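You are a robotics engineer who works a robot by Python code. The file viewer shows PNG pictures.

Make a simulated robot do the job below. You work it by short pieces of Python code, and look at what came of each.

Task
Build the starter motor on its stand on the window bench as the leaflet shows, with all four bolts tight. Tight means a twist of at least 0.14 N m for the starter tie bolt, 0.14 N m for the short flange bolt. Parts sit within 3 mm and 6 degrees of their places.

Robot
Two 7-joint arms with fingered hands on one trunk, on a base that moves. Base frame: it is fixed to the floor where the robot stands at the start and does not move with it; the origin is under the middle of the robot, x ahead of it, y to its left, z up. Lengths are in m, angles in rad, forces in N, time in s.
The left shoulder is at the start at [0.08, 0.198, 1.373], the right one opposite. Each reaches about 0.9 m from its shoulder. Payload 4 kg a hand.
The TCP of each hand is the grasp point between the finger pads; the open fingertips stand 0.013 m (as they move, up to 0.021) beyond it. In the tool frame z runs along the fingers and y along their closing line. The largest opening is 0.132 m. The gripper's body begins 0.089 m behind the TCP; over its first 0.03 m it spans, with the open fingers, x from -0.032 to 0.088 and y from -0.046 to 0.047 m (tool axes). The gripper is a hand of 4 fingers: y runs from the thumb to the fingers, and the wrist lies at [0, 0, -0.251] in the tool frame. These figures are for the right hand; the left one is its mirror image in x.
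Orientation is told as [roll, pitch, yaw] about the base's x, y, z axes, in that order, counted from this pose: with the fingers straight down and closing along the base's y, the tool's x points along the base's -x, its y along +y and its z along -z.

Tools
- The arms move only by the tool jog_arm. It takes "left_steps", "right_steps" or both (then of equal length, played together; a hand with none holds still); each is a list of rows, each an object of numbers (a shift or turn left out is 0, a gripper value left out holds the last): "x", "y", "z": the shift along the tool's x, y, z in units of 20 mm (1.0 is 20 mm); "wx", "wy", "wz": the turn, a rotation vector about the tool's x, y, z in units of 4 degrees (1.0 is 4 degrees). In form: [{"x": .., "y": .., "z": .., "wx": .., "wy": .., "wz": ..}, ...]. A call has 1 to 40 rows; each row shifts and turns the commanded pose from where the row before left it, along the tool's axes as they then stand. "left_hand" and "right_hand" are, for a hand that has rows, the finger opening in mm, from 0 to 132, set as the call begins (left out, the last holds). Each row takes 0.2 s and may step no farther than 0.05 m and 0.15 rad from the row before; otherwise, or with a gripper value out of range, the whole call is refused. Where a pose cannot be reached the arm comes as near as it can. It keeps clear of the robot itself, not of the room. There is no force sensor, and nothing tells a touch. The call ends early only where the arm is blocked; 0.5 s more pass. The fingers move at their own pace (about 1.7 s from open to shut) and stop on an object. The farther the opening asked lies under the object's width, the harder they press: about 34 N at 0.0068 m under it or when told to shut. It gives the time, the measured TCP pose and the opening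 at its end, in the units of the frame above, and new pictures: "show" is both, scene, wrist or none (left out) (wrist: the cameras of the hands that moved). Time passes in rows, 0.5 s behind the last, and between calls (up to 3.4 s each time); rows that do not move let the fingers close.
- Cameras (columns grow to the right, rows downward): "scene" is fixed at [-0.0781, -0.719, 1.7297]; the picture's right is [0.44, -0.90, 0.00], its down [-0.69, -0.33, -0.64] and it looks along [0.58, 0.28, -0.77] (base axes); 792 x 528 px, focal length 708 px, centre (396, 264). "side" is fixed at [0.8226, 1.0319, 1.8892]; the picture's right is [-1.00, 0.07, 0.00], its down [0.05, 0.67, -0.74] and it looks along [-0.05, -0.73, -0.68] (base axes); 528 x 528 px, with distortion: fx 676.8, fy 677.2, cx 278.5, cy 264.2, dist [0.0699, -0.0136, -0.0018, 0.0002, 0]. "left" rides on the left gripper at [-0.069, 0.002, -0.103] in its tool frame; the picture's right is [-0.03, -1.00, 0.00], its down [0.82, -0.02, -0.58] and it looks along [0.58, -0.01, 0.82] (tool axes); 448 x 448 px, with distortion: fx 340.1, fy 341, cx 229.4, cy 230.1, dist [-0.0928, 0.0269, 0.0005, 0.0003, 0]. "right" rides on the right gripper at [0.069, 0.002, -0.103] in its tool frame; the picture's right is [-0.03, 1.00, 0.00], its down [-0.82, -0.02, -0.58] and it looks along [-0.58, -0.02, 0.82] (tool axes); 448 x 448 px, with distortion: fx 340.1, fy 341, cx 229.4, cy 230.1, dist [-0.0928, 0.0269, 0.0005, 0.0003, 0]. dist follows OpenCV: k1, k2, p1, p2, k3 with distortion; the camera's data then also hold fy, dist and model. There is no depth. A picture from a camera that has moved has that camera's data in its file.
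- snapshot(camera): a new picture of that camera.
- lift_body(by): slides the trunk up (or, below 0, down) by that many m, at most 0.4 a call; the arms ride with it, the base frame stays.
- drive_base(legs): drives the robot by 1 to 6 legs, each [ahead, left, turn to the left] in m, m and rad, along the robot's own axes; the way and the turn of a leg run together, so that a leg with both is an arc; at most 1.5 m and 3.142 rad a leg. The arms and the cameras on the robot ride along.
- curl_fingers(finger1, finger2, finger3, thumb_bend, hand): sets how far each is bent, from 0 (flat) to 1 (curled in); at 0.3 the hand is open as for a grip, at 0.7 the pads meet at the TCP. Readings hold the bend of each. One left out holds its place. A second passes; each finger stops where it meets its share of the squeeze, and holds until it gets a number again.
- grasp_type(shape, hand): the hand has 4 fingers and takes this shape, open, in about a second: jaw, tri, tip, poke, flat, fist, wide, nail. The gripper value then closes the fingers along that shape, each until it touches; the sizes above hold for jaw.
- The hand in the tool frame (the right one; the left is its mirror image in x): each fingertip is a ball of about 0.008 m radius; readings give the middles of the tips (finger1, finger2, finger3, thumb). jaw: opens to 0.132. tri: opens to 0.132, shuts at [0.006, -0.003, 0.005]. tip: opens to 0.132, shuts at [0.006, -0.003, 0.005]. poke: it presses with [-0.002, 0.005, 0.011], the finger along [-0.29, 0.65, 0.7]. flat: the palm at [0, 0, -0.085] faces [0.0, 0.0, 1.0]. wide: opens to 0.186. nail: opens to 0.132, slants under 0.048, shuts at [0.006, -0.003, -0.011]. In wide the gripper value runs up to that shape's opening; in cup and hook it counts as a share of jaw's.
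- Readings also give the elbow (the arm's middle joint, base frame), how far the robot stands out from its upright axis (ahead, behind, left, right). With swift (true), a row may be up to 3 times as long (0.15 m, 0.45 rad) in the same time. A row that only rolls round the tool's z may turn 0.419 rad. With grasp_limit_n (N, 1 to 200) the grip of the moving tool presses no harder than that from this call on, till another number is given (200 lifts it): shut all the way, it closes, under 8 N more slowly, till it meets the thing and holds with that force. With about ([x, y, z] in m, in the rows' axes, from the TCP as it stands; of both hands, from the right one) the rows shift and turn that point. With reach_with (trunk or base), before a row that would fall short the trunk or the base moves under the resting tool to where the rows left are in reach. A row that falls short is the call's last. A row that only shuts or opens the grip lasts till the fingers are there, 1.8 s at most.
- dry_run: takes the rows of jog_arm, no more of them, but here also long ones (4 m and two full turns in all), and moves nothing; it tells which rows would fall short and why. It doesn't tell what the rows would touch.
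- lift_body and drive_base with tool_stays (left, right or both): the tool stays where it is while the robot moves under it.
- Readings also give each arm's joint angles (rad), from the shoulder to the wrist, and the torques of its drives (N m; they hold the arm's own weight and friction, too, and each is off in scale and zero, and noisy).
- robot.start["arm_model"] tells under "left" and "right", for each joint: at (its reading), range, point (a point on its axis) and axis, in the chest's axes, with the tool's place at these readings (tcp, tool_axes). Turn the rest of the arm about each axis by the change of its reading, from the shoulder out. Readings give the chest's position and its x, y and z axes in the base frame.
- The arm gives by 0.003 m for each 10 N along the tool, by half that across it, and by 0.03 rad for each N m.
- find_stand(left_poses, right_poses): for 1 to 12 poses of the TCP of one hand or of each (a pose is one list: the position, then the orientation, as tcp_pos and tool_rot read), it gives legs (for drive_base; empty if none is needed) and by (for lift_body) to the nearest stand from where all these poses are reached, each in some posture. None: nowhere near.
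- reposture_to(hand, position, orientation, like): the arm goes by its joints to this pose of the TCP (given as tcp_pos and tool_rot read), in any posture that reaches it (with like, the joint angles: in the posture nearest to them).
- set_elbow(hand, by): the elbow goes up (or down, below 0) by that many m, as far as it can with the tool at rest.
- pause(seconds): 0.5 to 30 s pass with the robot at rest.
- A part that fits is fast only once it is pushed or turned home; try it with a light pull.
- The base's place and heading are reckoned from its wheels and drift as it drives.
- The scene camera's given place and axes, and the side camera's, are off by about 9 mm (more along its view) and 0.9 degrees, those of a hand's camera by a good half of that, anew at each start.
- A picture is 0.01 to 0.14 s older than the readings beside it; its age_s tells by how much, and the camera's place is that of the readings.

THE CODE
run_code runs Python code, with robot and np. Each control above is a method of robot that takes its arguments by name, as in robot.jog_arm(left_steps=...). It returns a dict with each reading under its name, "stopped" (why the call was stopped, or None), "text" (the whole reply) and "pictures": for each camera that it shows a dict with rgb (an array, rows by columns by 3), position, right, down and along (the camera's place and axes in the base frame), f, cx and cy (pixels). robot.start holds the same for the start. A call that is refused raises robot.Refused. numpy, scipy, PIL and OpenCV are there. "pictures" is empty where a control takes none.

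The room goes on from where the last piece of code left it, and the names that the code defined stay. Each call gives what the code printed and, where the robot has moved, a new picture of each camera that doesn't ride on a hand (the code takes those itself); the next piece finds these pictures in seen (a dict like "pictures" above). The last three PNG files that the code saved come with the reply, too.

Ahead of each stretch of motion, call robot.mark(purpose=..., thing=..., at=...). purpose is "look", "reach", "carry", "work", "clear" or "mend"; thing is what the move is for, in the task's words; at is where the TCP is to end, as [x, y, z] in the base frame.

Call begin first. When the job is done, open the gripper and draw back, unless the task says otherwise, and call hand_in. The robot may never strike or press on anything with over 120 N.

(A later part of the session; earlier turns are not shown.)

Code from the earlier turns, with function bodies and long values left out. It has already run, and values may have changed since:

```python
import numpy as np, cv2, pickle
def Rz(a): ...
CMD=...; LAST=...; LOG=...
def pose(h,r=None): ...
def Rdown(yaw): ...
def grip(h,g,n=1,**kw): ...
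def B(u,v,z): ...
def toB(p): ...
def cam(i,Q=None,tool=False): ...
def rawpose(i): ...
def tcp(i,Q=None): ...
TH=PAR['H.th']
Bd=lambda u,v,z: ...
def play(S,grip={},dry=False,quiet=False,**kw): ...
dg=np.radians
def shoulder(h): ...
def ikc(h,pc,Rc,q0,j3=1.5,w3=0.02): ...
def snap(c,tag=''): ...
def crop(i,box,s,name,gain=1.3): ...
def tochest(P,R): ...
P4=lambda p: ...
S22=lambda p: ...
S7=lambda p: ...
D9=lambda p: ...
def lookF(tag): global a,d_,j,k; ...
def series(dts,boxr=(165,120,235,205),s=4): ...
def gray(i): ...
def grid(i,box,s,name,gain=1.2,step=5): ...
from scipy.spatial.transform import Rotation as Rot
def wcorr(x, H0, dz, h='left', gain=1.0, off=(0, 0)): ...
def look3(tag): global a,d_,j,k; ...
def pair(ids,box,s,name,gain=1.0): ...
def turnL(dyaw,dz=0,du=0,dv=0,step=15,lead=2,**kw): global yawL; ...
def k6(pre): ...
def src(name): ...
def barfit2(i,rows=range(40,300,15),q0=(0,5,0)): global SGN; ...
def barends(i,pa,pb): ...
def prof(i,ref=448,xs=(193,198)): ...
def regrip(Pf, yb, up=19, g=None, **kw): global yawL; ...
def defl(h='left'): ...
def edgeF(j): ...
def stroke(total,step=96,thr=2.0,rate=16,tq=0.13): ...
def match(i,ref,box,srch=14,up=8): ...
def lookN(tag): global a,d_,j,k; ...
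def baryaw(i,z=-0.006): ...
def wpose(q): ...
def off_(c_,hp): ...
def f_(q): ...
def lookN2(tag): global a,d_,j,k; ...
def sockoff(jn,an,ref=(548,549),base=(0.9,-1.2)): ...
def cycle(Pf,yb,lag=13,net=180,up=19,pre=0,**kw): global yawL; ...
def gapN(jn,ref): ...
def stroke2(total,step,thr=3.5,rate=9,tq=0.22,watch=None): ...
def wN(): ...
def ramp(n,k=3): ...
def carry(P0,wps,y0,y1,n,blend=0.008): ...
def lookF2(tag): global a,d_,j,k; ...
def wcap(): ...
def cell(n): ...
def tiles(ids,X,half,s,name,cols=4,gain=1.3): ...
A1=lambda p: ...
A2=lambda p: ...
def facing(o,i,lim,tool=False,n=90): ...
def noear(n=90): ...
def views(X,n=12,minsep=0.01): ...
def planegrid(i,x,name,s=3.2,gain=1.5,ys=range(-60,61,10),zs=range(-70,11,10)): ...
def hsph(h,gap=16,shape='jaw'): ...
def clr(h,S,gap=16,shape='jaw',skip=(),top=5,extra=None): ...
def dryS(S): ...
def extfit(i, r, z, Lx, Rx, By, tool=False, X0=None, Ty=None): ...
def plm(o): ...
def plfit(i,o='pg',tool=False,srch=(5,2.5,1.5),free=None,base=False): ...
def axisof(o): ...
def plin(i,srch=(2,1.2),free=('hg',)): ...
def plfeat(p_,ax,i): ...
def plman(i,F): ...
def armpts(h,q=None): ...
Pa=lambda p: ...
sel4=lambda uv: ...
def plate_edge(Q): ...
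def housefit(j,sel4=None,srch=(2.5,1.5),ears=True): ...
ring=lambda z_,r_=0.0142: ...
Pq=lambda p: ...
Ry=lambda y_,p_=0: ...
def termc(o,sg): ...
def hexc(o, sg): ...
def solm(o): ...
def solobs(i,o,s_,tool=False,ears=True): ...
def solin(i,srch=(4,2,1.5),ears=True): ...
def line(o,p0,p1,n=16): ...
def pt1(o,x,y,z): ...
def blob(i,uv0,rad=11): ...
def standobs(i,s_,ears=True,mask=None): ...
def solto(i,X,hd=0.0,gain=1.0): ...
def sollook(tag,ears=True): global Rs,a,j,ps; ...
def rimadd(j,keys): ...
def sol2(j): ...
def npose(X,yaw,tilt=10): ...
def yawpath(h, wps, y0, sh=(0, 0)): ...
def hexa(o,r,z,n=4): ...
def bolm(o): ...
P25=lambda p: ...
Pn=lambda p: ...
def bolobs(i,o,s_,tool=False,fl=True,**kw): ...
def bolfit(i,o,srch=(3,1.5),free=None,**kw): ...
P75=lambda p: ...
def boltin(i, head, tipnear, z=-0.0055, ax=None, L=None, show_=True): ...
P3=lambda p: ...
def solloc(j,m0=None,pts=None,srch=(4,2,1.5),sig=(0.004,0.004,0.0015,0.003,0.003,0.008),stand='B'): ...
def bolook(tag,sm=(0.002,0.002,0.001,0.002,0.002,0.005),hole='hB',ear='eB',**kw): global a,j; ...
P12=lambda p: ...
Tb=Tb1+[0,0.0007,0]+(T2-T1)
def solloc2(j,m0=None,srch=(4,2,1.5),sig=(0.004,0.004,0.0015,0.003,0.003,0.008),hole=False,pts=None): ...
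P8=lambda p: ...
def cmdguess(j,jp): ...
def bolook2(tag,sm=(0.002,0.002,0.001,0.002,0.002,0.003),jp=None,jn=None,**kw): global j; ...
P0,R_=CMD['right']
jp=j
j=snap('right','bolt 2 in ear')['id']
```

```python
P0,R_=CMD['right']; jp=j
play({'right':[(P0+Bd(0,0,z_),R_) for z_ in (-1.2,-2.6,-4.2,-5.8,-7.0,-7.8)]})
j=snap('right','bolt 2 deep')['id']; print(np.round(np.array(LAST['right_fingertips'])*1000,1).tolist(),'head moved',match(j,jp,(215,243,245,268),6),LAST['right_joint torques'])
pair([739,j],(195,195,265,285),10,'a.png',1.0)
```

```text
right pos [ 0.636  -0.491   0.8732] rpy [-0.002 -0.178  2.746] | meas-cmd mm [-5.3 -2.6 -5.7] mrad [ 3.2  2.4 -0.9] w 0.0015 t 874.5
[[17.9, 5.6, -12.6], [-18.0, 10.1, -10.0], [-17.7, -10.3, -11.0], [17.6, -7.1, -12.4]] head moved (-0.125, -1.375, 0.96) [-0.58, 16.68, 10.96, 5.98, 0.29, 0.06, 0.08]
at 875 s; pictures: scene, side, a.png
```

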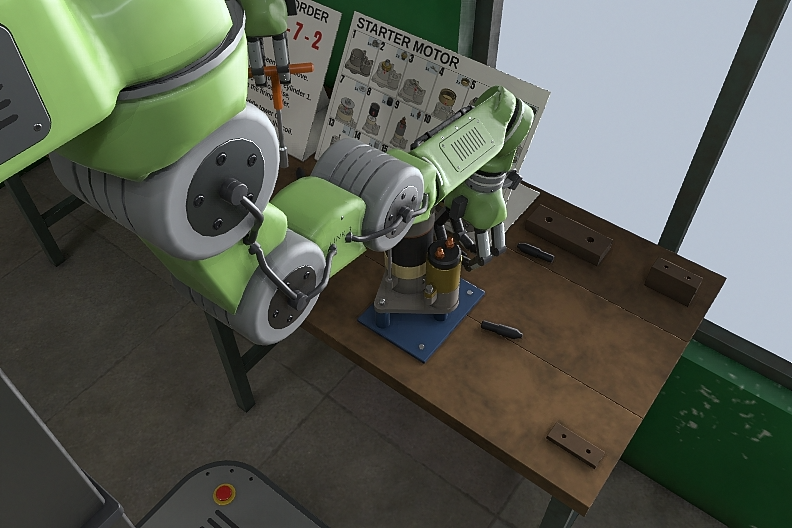

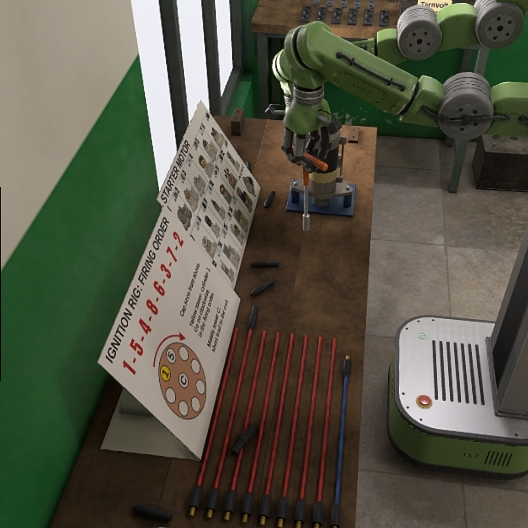

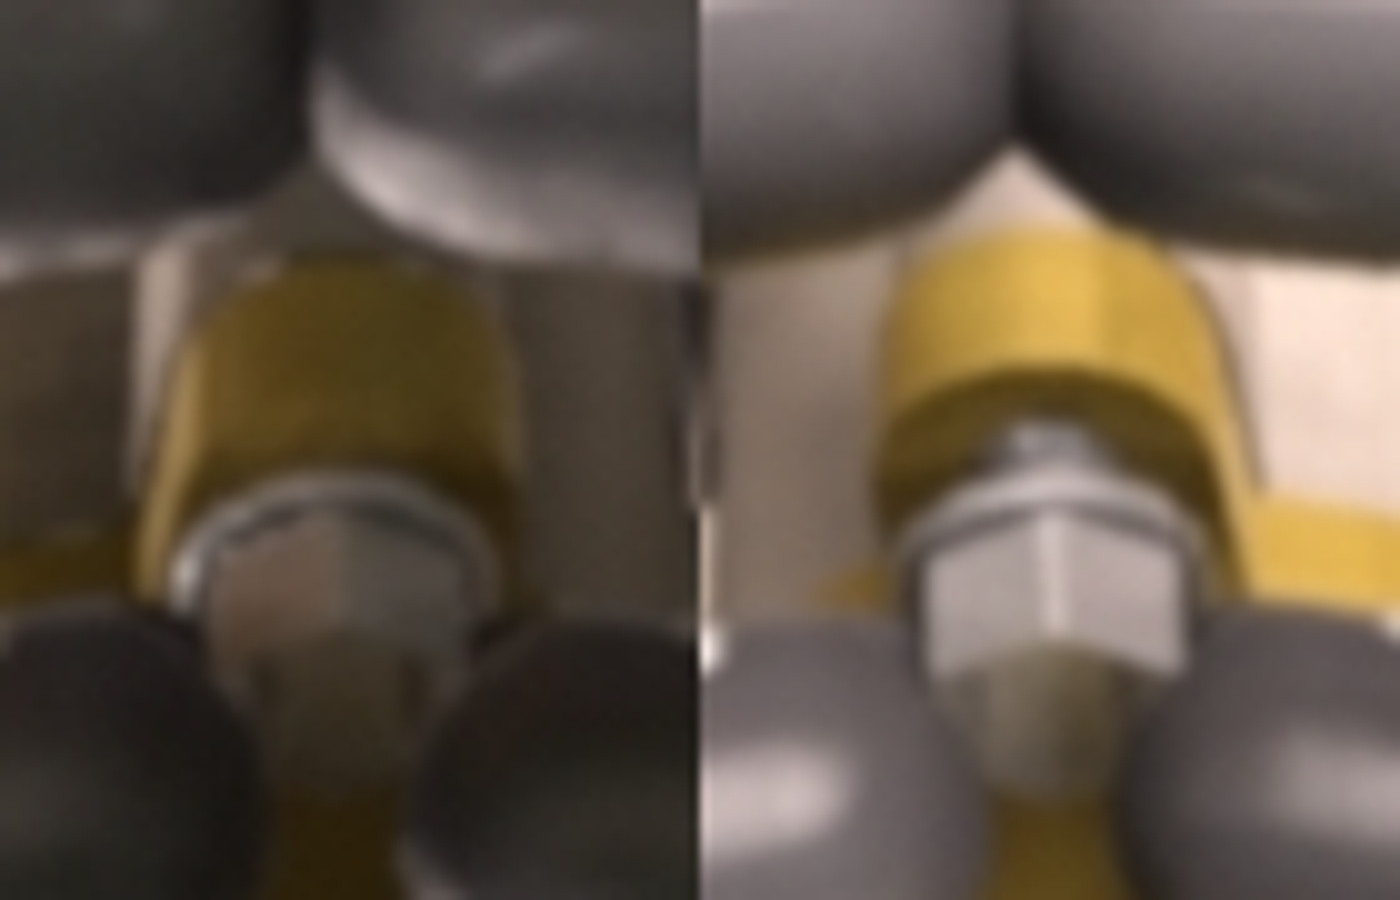

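```python
P0,R_=CMD['right']; jp=j
play({'right':[(P0+Bd(0.4,0,z_),R_) for z_ in (-1.0,-1.8)]}); jq=snap('right','bolt 2 deepest')['id']; print(np.round(np.array(LAST['right_fingertips'])*1000,1).tolist(),LAST['right_joint torques'])
robot.mark(purpose='clear',thing='short flange bolt',at=CMD['right'][0].tolist())
grip('right',14); j=snap('right','bolt 2 released')['id']; jF1=j
pair([741,jq,j],(195,195,265,285),7.4,'a.png',1.1)
```

```text
right pos [ 0.6367 -0.4911  0.8719] rpy [-0.002 -0.178  2.746] | meas-cmd mm [-5.  -2.6 -5.2] mrad [ 3.2  2.4 -0.9] w 0.0016 t 875.2
[[17.9, 5.6, -12.6], [-18.0, 10.1, -10.0], [-17.7, -10.3, -11.0], [17.6, -7.1, -12.4]] [-0.32, 16.9, 10.63, 5.54, 0.13, 0.63, 0.11]
right pos [ 0.6368 -0.4903  0.8699] rpy [-0.002 -0.178  2.746] | meas-cmd mm [-4.9 -1.8 -7.2] mrad [ 3.2  2.4 -0.9] w 0.013 t 876.2
tips [[18.1, 14.6, -10.8], [-18.7, 15.8, -11.0], [-18.2, -14.9, -11.4], [17.6, -15.2, -10.5]] [0.71, 0.71, 0.71, 0.56]
at 876 s; pictures: scene, side, a.png
```

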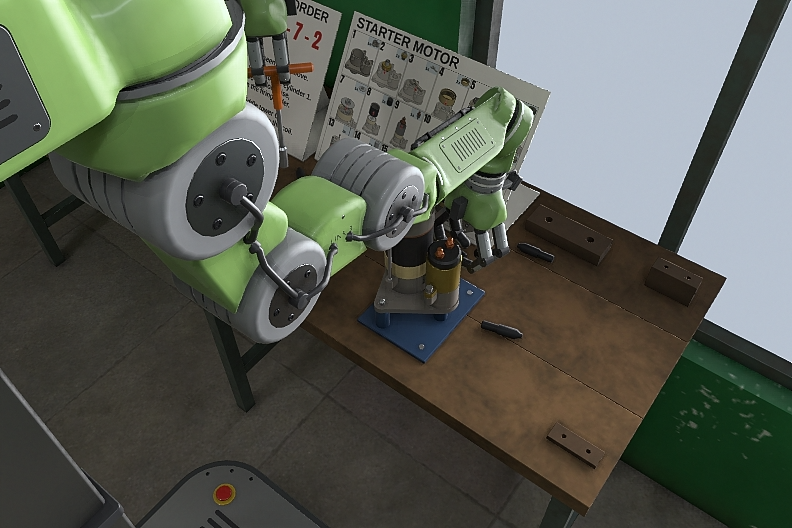

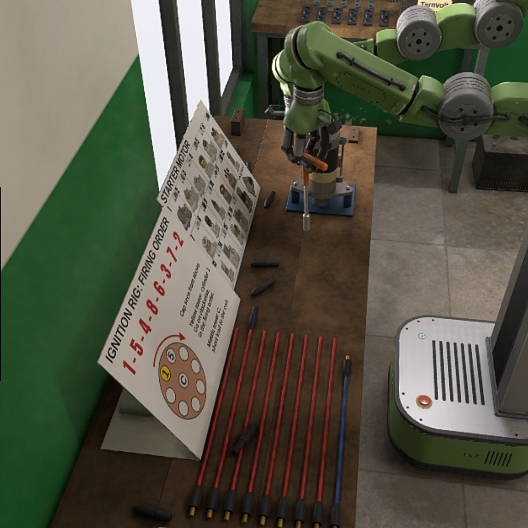

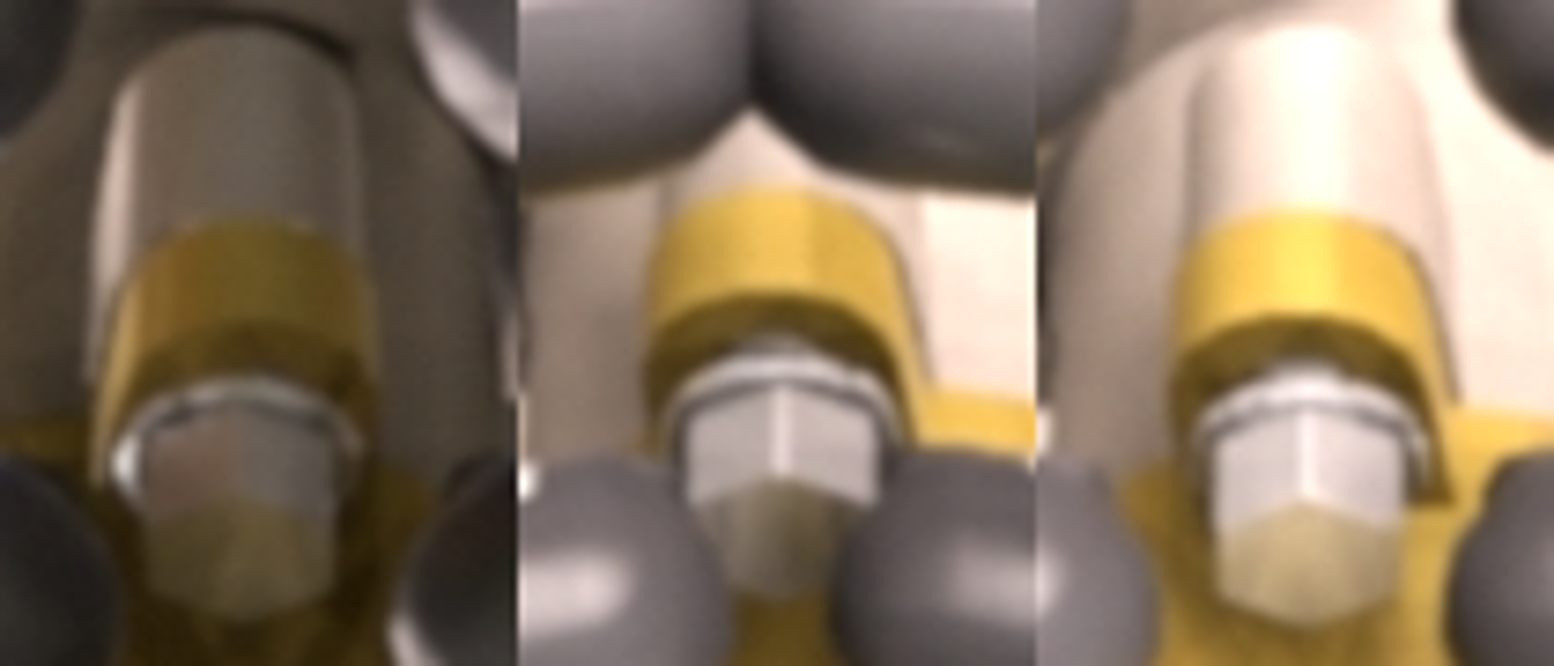

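```python
for n in ['wfit','wcorr','turnL','regrip','cycle','stroke2','baryaw','defl','ramp']:
    src(n)
```

```text
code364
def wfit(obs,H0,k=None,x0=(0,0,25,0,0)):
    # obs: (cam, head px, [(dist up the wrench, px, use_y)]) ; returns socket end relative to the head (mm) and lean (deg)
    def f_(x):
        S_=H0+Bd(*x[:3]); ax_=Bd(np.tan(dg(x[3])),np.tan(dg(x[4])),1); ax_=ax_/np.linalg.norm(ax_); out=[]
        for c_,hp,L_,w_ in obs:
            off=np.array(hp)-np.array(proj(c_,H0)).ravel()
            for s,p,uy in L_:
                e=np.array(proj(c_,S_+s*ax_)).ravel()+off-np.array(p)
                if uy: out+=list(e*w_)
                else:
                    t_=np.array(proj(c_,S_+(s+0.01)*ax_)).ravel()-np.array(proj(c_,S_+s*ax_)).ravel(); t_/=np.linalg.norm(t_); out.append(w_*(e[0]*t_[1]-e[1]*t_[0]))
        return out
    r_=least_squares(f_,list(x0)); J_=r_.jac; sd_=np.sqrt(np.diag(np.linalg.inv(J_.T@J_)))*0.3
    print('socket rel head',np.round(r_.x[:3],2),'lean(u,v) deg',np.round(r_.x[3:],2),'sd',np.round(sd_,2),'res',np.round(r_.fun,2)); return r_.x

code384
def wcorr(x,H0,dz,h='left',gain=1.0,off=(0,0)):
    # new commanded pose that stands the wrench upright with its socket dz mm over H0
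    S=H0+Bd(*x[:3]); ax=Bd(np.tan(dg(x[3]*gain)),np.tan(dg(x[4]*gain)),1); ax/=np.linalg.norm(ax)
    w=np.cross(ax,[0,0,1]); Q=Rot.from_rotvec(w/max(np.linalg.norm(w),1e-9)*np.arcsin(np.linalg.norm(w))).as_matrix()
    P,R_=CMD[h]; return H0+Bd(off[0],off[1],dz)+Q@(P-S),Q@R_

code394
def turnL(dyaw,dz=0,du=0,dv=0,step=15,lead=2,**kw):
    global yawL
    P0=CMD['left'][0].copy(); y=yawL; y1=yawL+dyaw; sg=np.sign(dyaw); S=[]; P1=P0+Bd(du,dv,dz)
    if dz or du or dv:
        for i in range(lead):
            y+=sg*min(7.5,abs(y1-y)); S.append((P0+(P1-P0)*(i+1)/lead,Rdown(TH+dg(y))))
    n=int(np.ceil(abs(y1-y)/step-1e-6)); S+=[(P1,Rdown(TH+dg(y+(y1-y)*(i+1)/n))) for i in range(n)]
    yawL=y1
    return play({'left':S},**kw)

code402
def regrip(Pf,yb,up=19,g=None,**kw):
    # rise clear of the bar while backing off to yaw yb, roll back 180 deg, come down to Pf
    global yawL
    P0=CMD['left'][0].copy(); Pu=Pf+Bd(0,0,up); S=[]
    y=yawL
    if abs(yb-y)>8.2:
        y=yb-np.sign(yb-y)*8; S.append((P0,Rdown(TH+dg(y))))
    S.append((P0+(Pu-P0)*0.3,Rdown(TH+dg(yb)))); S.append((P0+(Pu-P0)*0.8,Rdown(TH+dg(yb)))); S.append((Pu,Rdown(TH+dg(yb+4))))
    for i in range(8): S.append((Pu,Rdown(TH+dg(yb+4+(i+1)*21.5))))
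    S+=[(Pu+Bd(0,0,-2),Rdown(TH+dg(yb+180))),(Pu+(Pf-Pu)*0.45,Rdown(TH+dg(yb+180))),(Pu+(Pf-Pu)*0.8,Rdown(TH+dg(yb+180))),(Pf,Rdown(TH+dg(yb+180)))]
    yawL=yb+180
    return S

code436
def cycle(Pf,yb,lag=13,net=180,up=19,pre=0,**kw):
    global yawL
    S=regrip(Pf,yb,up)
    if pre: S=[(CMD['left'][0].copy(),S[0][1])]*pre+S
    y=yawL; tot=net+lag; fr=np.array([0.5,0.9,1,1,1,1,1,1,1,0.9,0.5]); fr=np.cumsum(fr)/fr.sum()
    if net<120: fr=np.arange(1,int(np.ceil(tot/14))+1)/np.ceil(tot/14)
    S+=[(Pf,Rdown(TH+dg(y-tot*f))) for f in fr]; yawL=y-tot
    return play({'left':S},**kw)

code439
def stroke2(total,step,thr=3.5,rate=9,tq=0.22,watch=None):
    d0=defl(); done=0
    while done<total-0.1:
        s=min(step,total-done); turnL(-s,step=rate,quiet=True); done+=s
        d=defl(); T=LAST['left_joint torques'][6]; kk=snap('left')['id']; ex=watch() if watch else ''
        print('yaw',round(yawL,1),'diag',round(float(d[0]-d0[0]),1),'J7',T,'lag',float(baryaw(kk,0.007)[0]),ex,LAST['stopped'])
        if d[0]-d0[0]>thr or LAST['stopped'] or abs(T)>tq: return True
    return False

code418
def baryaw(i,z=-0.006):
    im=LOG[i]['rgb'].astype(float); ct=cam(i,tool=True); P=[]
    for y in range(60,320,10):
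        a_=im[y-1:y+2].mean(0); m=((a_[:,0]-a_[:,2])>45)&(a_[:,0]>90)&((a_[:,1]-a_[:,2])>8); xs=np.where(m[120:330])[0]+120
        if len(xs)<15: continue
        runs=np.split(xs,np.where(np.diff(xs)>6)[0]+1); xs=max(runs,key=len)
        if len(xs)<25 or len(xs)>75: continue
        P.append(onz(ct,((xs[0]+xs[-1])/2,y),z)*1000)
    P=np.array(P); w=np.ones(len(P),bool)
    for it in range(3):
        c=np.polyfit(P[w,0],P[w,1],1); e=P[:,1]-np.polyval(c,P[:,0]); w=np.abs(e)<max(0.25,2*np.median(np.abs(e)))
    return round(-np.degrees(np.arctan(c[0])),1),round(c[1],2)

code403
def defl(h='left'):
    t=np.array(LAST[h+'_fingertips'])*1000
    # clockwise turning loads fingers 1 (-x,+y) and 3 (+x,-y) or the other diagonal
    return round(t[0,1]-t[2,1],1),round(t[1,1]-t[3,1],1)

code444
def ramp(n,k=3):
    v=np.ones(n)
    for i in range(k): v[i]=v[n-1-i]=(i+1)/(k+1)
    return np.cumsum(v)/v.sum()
at 876 s; pictures: none, as the robot has not moved
```

```python
import io,contextlib
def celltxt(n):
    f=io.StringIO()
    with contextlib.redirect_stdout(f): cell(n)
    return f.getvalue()
for n in range(440,490):
    try:
        t=celltxt(n)
        if 'wfit(' in t or 'wcorr' in t or 'cycle(' in t: print(n,len(t),t.split('\n')[1][:150])
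    except Exception as e: pass
```

```text
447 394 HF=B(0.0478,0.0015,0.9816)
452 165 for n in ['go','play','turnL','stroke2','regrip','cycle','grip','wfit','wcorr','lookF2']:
at 876 s; pictures: none, as the robot has not moved
```

```python
for n in range(441,474):
    t=celltxt(n); print(t[:1100])
```

```text
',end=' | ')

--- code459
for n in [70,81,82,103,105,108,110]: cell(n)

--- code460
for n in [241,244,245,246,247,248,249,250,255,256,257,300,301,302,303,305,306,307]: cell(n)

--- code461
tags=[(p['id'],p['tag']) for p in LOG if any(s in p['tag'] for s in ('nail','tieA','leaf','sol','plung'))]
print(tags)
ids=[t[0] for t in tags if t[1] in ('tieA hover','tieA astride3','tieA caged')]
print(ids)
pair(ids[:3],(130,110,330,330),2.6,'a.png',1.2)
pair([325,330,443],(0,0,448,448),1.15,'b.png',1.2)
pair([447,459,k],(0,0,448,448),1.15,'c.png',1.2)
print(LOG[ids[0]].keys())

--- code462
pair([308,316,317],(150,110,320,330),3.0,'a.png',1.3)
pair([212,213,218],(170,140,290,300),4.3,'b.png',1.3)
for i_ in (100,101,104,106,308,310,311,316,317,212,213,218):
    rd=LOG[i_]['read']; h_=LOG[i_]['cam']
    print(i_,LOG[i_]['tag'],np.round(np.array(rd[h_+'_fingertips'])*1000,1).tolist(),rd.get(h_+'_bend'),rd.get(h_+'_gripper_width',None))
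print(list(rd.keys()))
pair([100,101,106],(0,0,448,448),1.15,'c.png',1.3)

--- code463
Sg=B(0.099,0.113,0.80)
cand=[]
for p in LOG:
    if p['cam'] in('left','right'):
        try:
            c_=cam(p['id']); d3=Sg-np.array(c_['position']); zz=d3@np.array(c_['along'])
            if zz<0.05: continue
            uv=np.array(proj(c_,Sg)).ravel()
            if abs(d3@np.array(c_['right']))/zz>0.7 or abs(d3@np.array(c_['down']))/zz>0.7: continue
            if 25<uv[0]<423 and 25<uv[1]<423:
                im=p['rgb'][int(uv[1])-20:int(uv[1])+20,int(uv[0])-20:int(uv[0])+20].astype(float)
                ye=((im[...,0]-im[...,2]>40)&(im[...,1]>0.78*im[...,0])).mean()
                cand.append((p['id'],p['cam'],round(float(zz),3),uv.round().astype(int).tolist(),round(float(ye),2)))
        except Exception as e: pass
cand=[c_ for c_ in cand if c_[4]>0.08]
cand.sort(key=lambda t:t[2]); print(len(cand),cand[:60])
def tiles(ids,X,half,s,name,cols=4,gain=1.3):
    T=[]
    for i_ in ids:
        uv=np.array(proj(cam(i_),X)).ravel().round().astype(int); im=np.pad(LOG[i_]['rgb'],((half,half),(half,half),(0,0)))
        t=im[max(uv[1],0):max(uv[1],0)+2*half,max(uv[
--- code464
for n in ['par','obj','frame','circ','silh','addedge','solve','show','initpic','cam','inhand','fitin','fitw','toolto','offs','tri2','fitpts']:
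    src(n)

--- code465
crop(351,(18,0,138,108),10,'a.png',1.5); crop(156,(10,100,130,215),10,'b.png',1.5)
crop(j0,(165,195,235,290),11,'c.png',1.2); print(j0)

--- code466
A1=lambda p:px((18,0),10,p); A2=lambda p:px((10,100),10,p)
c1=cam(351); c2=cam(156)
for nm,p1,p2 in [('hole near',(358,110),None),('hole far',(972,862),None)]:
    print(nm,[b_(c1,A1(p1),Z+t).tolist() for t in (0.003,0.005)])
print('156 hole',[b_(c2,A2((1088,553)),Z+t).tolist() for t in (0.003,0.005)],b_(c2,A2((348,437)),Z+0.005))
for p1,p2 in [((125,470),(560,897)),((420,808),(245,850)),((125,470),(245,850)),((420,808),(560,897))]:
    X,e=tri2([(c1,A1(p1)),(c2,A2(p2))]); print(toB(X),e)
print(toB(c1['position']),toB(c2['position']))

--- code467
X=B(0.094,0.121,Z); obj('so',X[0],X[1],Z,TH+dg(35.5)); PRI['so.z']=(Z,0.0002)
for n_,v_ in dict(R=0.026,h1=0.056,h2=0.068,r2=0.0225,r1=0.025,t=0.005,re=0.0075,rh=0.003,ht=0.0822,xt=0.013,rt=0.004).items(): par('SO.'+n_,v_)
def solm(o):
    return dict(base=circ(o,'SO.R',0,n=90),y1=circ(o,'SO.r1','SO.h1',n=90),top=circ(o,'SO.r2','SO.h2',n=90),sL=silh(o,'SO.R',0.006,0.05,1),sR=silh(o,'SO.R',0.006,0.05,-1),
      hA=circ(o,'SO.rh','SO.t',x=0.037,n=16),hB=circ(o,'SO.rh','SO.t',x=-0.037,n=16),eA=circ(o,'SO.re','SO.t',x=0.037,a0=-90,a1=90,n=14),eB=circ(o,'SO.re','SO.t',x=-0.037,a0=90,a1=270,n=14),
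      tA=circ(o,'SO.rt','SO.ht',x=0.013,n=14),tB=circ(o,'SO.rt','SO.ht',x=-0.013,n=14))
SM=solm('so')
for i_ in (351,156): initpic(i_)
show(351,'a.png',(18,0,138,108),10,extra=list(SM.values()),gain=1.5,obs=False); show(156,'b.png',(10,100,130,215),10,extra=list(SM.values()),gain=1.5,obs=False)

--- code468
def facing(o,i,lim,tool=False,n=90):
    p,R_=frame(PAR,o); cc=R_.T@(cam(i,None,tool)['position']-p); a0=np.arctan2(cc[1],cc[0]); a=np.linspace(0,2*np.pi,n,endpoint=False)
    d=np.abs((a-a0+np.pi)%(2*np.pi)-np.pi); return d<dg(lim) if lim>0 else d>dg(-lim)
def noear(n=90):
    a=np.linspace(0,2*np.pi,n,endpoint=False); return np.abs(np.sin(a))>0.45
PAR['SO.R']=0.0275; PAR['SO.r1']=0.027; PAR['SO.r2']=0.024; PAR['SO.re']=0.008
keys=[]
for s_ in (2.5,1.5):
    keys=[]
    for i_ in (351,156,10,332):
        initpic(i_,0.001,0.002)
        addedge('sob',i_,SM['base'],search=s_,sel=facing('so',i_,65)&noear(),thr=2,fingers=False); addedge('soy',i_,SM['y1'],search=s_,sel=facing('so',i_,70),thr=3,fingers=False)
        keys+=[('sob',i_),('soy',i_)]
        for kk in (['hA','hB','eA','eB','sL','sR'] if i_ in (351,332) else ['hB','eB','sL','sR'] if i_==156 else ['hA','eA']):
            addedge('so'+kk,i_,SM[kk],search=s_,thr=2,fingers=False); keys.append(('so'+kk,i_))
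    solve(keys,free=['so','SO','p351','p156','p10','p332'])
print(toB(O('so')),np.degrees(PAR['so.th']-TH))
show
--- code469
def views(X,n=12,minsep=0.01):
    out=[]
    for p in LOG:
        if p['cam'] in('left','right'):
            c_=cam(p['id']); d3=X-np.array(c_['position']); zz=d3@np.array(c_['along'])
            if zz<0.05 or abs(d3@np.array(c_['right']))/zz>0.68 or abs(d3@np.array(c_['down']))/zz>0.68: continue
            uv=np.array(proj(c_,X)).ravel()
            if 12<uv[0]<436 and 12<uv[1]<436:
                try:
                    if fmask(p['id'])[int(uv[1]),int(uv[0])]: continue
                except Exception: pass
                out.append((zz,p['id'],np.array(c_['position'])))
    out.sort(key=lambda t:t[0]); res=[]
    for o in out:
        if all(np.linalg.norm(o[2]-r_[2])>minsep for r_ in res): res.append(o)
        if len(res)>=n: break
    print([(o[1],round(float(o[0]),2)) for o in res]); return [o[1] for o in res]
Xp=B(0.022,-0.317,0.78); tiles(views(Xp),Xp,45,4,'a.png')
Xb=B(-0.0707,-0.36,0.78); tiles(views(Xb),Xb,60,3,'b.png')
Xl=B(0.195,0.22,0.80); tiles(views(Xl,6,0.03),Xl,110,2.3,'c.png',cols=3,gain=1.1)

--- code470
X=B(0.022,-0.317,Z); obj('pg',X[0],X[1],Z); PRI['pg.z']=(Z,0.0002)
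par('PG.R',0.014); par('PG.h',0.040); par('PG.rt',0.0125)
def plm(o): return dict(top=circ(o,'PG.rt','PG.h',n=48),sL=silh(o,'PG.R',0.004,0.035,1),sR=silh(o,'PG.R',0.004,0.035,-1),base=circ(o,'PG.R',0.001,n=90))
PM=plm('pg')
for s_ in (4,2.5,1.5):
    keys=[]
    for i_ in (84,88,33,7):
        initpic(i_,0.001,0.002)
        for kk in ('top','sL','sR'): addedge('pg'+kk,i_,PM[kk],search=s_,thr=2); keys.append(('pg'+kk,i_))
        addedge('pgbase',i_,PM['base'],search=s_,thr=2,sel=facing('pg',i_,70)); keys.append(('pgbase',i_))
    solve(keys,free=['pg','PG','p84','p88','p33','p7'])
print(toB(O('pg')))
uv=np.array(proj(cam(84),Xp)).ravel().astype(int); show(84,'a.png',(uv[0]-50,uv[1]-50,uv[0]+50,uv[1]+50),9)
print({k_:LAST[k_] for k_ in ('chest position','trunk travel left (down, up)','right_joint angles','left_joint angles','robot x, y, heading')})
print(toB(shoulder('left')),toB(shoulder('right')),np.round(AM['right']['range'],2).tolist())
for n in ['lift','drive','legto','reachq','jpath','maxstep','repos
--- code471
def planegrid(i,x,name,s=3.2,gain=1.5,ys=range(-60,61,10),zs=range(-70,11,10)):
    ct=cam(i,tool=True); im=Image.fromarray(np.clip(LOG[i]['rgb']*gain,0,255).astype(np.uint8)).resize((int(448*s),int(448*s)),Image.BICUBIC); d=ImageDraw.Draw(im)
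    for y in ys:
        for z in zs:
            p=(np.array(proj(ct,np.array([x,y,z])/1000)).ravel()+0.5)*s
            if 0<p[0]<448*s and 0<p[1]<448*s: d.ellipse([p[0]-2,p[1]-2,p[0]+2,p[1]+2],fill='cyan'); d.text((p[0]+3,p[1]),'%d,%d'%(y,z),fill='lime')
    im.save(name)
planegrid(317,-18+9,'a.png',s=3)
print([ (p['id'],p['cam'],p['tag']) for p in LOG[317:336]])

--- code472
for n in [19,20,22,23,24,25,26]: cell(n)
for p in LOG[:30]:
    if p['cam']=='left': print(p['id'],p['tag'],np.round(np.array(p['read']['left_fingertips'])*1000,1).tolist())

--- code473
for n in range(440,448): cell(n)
at 876 s; pictures: none, as the robot has not moved
```

```python
for n in range(360,460):
    t=celltxt(n)
    if len(t)<3000 and ('wfit(' in t or 'wcorr(' in t or 'lookF2' in t or 'lookN' in t): print(n,len(t),end=' | ')
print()
for n in range(441,452):
    t=celltxt(n); print(t[:1300])
```

```text
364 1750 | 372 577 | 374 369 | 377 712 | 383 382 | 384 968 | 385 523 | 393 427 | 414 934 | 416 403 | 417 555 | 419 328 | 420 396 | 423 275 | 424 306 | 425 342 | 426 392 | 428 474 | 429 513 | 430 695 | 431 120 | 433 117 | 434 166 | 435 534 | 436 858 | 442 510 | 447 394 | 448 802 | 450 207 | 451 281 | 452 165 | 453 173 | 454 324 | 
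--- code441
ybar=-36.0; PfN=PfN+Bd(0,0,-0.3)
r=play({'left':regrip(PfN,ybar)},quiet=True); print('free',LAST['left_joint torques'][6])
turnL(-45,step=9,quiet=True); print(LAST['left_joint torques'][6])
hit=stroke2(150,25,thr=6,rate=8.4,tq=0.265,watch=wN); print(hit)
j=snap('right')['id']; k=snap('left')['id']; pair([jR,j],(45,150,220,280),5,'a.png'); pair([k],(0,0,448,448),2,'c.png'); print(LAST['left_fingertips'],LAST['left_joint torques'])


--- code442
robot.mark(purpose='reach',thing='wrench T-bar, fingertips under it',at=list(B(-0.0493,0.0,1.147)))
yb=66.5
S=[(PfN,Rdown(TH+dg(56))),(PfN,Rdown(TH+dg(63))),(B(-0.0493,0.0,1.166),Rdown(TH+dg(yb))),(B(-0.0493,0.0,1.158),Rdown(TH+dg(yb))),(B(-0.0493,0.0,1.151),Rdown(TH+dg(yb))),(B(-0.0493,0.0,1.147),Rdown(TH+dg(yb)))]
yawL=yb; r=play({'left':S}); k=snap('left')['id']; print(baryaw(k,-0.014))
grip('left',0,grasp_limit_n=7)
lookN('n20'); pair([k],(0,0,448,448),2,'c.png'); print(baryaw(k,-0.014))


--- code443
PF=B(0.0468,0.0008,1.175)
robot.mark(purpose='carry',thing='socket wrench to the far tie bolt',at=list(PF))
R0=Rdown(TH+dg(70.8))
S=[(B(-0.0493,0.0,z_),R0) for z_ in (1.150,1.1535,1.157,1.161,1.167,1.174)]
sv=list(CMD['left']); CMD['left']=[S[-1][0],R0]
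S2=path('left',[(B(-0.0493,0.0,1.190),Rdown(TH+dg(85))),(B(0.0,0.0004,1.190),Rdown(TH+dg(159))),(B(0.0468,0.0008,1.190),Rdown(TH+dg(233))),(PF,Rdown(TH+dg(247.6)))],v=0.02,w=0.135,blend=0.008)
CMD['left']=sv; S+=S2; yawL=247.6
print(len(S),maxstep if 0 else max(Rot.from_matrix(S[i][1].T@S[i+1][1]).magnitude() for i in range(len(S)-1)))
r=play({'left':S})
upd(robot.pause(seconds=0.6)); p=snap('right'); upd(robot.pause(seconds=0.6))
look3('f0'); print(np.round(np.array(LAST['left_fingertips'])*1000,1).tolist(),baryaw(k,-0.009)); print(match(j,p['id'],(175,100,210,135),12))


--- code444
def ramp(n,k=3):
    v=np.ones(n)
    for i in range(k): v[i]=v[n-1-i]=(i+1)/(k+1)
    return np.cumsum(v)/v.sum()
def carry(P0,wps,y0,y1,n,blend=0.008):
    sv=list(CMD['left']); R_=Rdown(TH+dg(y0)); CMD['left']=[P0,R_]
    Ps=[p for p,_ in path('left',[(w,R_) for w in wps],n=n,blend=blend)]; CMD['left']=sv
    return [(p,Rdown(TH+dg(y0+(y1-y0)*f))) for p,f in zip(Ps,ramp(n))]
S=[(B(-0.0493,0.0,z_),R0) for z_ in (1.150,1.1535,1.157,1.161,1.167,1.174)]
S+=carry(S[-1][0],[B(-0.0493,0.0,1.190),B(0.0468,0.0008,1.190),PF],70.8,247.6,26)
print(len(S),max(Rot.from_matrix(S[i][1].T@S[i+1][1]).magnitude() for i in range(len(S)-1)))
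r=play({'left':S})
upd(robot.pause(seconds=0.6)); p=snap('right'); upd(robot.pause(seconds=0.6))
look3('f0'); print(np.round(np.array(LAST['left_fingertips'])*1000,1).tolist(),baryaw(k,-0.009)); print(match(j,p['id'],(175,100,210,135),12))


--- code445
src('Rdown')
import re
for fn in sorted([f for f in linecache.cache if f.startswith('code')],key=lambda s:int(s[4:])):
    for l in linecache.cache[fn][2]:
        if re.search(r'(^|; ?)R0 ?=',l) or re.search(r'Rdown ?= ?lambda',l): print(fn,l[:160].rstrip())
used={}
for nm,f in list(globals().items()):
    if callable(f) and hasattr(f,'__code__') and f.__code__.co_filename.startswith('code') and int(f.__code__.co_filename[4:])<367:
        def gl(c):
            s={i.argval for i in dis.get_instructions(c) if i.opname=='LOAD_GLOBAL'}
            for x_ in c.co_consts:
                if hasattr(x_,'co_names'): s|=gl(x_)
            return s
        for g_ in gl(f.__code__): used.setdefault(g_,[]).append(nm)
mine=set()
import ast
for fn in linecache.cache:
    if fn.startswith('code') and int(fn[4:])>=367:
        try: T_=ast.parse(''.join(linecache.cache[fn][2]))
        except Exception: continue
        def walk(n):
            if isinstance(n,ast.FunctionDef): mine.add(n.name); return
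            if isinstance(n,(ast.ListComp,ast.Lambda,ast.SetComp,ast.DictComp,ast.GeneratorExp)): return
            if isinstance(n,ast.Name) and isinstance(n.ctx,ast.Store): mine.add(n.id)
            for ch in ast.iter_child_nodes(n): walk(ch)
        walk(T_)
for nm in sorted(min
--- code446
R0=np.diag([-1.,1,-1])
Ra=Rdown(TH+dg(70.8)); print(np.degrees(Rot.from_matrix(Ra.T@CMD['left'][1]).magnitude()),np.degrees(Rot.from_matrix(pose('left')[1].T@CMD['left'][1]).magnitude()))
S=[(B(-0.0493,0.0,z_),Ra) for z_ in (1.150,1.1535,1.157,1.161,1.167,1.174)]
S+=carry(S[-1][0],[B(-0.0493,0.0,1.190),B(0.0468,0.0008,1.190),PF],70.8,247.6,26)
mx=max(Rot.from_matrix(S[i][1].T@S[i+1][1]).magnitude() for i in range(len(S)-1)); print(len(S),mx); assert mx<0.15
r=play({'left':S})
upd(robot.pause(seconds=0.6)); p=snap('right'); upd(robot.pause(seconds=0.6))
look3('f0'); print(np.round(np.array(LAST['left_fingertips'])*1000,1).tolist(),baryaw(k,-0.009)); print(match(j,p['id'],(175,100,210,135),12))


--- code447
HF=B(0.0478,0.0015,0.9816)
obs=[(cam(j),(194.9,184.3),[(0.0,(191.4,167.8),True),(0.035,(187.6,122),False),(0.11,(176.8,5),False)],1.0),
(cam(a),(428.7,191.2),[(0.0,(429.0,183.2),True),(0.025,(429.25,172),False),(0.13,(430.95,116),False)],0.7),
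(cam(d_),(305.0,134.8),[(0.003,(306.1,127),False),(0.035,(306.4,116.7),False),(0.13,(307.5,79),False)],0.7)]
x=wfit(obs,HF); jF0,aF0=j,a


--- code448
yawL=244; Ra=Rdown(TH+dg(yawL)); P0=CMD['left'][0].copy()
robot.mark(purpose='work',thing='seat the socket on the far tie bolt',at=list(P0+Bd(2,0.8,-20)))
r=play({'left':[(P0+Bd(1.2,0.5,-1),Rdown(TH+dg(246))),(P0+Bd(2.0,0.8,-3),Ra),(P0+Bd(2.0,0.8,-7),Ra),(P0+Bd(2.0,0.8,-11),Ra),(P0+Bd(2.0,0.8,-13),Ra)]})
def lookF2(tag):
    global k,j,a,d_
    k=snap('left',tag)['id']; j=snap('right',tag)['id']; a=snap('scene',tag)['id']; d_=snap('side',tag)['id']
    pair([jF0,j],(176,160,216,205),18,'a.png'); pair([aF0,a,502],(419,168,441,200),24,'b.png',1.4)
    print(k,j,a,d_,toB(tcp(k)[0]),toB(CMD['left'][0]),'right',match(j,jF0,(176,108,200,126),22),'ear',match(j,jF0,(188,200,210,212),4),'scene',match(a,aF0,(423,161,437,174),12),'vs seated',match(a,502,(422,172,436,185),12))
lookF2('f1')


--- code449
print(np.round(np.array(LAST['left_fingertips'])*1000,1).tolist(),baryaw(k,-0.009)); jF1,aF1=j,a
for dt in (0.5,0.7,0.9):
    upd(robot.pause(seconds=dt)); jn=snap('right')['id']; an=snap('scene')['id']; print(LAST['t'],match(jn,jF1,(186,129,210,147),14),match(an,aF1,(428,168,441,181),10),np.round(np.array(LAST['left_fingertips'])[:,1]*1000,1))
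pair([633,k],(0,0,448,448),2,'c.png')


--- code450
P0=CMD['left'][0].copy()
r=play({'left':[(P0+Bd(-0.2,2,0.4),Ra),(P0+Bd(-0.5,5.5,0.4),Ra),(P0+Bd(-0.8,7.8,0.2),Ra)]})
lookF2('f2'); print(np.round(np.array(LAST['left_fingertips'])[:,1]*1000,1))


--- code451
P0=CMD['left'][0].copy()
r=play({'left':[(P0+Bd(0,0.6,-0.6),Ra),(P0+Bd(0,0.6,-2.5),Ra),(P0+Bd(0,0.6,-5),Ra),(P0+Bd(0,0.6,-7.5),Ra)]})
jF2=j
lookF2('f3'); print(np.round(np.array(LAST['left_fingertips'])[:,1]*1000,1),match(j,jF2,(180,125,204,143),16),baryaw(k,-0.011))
at 876 s; pictures: none, as the robot has not moved
```

```python
for n in list(range(453,459))+list(range(412,437)):
    t=celltxt(n); print(t[:620].rstrip())
```

```text
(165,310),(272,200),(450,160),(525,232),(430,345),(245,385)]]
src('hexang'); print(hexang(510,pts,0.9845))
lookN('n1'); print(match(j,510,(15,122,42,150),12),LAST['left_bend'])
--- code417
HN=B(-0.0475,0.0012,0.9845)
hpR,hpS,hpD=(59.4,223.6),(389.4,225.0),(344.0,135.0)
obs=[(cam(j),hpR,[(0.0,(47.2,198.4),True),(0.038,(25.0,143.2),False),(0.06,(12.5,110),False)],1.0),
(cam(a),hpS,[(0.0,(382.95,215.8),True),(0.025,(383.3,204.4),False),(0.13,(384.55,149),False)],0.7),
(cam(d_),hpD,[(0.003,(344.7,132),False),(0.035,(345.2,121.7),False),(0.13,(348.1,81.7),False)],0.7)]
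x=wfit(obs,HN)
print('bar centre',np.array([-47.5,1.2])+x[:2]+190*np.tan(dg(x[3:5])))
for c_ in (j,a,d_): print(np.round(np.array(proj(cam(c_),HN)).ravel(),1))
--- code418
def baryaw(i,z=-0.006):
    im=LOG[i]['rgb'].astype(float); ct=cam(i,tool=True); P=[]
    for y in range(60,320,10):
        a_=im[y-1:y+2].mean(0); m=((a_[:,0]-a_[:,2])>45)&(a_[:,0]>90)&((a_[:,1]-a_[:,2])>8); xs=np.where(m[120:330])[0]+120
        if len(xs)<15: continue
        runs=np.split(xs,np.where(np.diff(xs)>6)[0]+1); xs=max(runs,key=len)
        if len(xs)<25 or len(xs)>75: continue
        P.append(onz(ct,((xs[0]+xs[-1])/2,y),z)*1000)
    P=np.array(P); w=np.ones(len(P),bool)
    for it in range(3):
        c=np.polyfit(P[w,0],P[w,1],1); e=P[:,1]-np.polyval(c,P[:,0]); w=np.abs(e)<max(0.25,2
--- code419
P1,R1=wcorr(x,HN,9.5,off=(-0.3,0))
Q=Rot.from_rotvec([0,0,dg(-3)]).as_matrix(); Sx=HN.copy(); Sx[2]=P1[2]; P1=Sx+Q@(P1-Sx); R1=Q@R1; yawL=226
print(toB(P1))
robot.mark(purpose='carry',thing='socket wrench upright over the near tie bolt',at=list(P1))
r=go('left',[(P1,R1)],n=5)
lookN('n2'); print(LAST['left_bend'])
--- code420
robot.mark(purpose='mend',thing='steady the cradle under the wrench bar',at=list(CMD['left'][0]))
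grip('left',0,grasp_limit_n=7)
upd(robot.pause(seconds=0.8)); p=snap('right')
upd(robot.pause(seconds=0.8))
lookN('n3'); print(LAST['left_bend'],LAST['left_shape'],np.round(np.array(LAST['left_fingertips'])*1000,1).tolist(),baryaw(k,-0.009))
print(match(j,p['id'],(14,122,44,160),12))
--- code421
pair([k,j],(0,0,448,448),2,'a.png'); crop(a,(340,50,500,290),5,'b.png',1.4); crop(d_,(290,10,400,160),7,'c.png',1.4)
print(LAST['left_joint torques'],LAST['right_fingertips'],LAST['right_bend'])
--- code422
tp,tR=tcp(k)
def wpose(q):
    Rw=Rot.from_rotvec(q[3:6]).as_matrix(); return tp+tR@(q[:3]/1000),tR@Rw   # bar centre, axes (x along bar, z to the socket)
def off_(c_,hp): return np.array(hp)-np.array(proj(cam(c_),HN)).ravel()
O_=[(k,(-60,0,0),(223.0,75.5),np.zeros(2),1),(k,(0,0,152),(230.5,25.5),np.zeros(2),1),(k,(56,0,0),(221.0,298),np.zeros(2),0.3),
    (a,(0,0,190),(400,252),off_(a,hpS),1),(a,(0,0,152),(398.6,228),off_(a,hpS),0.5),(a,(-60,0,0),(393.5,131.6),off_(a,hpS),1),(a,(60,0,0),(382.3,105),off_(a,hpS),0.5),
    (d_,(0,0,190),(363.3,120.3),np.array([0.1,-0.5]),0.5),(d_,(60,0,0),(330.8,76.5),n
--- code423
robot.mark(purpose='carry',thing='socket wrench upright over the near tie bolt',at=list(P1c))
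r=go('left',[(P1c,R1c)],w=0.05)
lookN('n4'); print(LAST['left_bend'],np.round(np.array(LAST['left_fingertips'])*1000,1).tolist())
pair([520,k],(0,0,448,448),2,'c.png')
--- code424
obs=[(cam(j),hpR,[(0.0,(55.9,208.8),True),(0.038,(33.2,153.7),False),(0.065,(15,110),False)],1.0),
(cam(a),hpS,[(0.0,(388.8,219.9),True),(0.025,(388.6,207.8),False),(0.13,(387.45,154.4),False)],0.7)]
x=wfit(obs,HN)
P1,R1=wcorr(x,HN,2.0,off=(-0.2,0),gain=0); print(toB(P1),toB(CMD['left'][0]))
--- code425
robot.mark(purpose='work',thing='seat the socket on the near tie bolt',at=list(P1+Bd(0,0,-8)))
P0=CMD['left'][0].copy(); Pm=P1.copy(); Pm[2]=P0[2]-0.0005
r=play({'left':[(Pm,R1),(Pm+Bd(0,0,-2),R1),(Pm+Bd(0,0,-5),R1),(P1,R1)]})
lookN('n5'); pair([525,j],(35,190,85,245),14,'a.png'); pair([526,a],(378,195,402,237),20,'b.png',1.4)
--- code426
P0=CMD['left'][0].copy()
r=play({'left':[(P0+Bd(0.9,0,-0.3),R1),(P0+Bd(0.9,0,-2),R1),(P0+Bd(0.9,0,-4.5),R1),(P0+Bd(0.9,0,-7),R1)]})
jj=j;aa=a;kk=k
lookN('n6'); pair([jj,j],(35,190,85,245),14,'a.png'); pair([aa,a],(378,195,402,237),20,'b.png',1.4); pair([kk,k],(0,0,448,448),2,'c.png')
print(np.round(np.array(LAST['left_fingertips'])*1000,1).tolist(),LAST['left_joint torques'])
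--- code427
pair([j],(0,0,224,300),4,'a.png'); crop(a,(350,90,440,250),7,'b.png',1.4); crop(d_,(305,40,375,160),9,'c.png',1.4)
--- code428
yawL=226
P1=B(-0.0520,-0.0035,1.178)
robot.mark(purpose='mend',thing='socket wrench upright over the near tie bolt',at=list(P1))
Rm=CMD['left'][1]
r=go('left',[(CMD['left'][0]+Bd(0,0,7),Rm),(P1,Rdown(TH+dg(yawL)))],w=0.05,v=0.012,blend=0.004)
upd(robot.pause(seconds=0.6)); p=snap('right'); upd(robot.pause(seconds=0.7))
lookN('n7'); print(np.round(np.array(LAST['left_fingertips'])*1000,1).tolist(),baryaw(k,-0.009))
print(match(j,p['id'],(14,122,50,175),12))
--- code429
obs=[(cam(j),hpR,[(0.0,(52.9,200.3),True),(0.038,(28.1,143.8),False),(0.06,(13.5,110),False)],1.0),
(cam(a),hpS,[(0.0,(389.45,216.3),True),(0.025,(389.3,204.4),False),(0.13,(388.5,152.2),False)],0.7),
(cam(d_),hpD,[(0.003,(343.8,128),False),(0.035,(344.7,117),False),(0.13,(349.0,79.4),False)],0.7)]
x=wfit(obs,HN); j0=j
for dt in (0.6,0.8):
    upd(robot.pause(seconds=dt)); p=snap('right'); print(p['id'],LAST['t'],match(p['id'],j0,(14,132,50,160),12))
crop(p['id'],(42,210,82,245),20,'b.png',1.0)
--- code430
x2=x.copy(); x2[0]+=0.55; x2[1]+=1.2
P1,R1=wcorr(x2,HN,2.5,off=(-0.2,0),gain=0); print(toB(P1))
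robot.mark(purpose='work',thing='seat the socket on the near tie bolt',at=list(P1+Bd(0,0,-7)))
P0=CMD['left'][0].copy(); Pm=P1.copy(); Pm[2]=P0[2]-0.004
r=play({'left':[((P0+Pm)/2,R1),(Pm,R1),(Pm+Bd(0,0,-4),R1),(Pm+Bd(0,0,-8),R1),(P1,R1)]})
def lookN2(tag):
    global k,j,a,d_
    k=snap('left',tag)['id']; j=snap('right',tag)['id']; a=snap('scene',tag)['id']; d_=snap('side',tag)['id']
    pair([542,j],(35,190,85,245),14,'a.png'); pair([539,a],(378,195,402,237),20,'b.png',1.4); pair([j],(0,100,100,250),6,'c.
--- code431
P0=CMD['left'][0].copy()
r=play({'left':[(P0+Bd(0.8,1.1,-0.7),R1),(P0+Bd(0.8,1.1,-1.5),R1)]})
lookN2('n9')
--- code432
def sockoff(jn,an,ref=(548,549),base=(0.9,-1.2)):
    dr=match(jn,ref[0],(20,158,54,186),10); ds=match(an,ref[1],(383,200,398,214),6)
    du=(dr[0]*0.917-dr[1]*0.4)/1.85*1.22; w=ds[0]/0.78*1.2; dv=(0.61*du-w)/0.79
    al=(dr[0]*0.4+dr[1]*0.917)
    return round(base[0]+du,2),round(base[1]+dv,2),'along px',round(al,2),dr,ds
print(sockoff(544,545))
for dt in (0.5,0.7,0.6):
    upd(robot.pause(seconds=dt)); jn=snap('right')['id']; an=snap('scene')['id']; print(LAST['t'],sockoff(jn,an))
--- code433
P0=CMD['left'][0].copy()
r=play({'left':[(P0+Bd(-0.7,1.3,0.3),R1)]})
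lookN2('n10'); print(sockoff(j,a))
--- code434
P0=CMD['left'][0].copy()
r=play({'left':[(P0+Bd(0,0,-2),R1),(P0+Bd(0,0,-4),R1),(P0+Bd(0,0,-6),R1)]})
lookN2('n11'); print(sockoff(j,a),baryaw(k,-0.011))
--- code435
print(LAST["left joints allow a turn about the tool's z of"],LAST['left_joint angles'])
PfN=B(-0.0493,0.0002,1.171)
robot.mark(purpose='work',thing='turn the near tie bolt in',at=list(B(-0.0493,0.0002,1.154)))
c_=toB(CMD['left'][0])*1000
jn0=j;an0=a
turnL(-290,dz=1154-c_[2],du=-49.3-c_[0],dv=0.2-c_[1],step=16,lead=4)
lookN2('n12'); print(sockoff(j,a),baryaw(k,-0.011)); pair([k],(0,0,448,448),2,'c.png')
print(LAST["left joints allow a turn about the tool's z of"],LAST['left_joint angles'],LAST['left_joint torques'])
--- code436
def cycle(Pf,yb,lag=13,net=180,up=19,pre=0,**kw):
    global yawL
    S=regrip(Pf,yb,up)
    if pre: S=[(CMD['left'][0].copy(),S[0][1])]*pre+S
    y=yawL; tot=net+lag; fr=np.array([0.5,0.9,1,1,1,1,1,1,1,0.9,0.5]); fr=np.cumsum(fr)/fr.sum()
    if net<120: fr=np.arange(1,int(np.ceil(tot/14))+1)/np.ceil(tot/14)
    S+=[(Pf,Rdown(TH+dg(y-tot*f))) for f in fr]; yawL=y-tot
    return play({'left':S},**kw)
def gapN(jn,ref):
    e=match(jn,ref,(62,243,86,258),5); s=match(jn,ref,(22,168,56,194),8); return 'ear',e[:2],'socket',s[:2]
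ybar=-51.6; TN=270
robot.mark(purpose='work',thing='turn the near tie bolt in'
at 876 s; pictures: none, as the robot has not moved
```

```python
print(toB(shoulder('left')),toB(shoulder('right')),LAST['left_joint angles'],LAST["left joints allow a turn about the tool's z of"],LAST['right_joint angles'],LAST["right joints allow a turn about the tool's z of"],toB(CMD['left'][0]),toB(pose('left')[0]))
tp,tR=tcp(548); print(toB(tp),np.round(Rz(-TH)@tR,2),toB(cam(548)['position']),LOG[548]['read']['right_joint angles'])
print([ (Ry(90,t)[:,2]@Rz(TH)).round(2) for t in (35,-35)])
for nm,X in (('near',B(-0.037,-0.068,1.06)),('far',B(0.037,-0.068,1.06)),('farhi',B(0.045,-0.068,1.15))):
    for yw in (250,100,-60):
        pc,Rc=tochest(X,Rdown(TH+dg(yw))); q0=np.array(LAST['left_joint angles']); q0[6]+=-dg(yw-135)
        q,e=ikc('left',pc,Rc,q0,j3=0.6,w3=0.003); print(nm,yw,np.round(q,2),round(e,4))
k=snap('left')['id']; a=snap('scene')['id']; d_=snap('side')['id']; print(baryaw(k,-0.009),np.round(np.array(LAST['left_fingertips'])*1000,1).tolist())
crop(k,(0,0,448,448),2,'a.png'); crop(a,(380,200,500,330),8,'b.png',1.5)
```

```text
[-0.4076  0.3008  1.4127] [-0.4086 -0.0932  1.4127] [-0.049, -0.225, 1.566, 0.649, 2.059, 2.627, -0.253] [2.793, -3.316] [-0.031, 0.262, 0.873, 0.244, 0.642, -1.881, 2.388] [0.524, -5.585] [0.0231 0.2815 1.085 ] [0.0207 0.2781 1.0858]
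[ 0.0151 -0.1103  1.0376] [[ 0.05  0.87  0.5 ]
 [ 0.09 -0.5   0.86]
 [ 0.99 -0.   -0.1 ]] [-0.0332 -0.1962  1.1197] [0.916, -0.182, 0.789, 0.85, 2.428, -2.539, 0.852]
[array([-0.  , -0.57, -0.82]), array([ 0.  ,  0.57, -0.82])]
near 250 [-0.89  0.13  1.48  0.03  2.47  1.85 -3.  ] 0.2766
near 100 [-0.78  0.45  0.6   0.98  1.95  2.75 -0.23] 0.0
near -60 [-0.74  0.5   0.46  1.1   1.84  2.86  3.  ] 0.1248
far 250 [-0.77  1.69 -0.45  0.03  2.6   1.53 -3.  ] 0.2199
far 100 [-0.69  0.68  0.6   0.55  2.29  2.31  0.02] 0.0
far -60 [-0.68  0.95 -0.21  1.31  1.84  2.86  3.  ] 0.0868
farhi 250 [-0.78  1.83 -0.45  0.03  2.52  1.68 -3.  ] 0.2927
farhi 100 [-0.68  0.82  0.6   0.58  2.03  2.66 -0.25] 0.0
farhi -60 [-0.67  0.88  0.38  0.8   1.84  2.86  3.  ] 0.0428
(np.float64(5.2), np.float64(2.8)) [[-17.5, 4.4, 3.6], [17.8, 3.5, 4.8], [18.0, -4.1, 3.9], [-18.9, -2.1, 4.0]]
at 876 s; pictures: a.png, b.png
```

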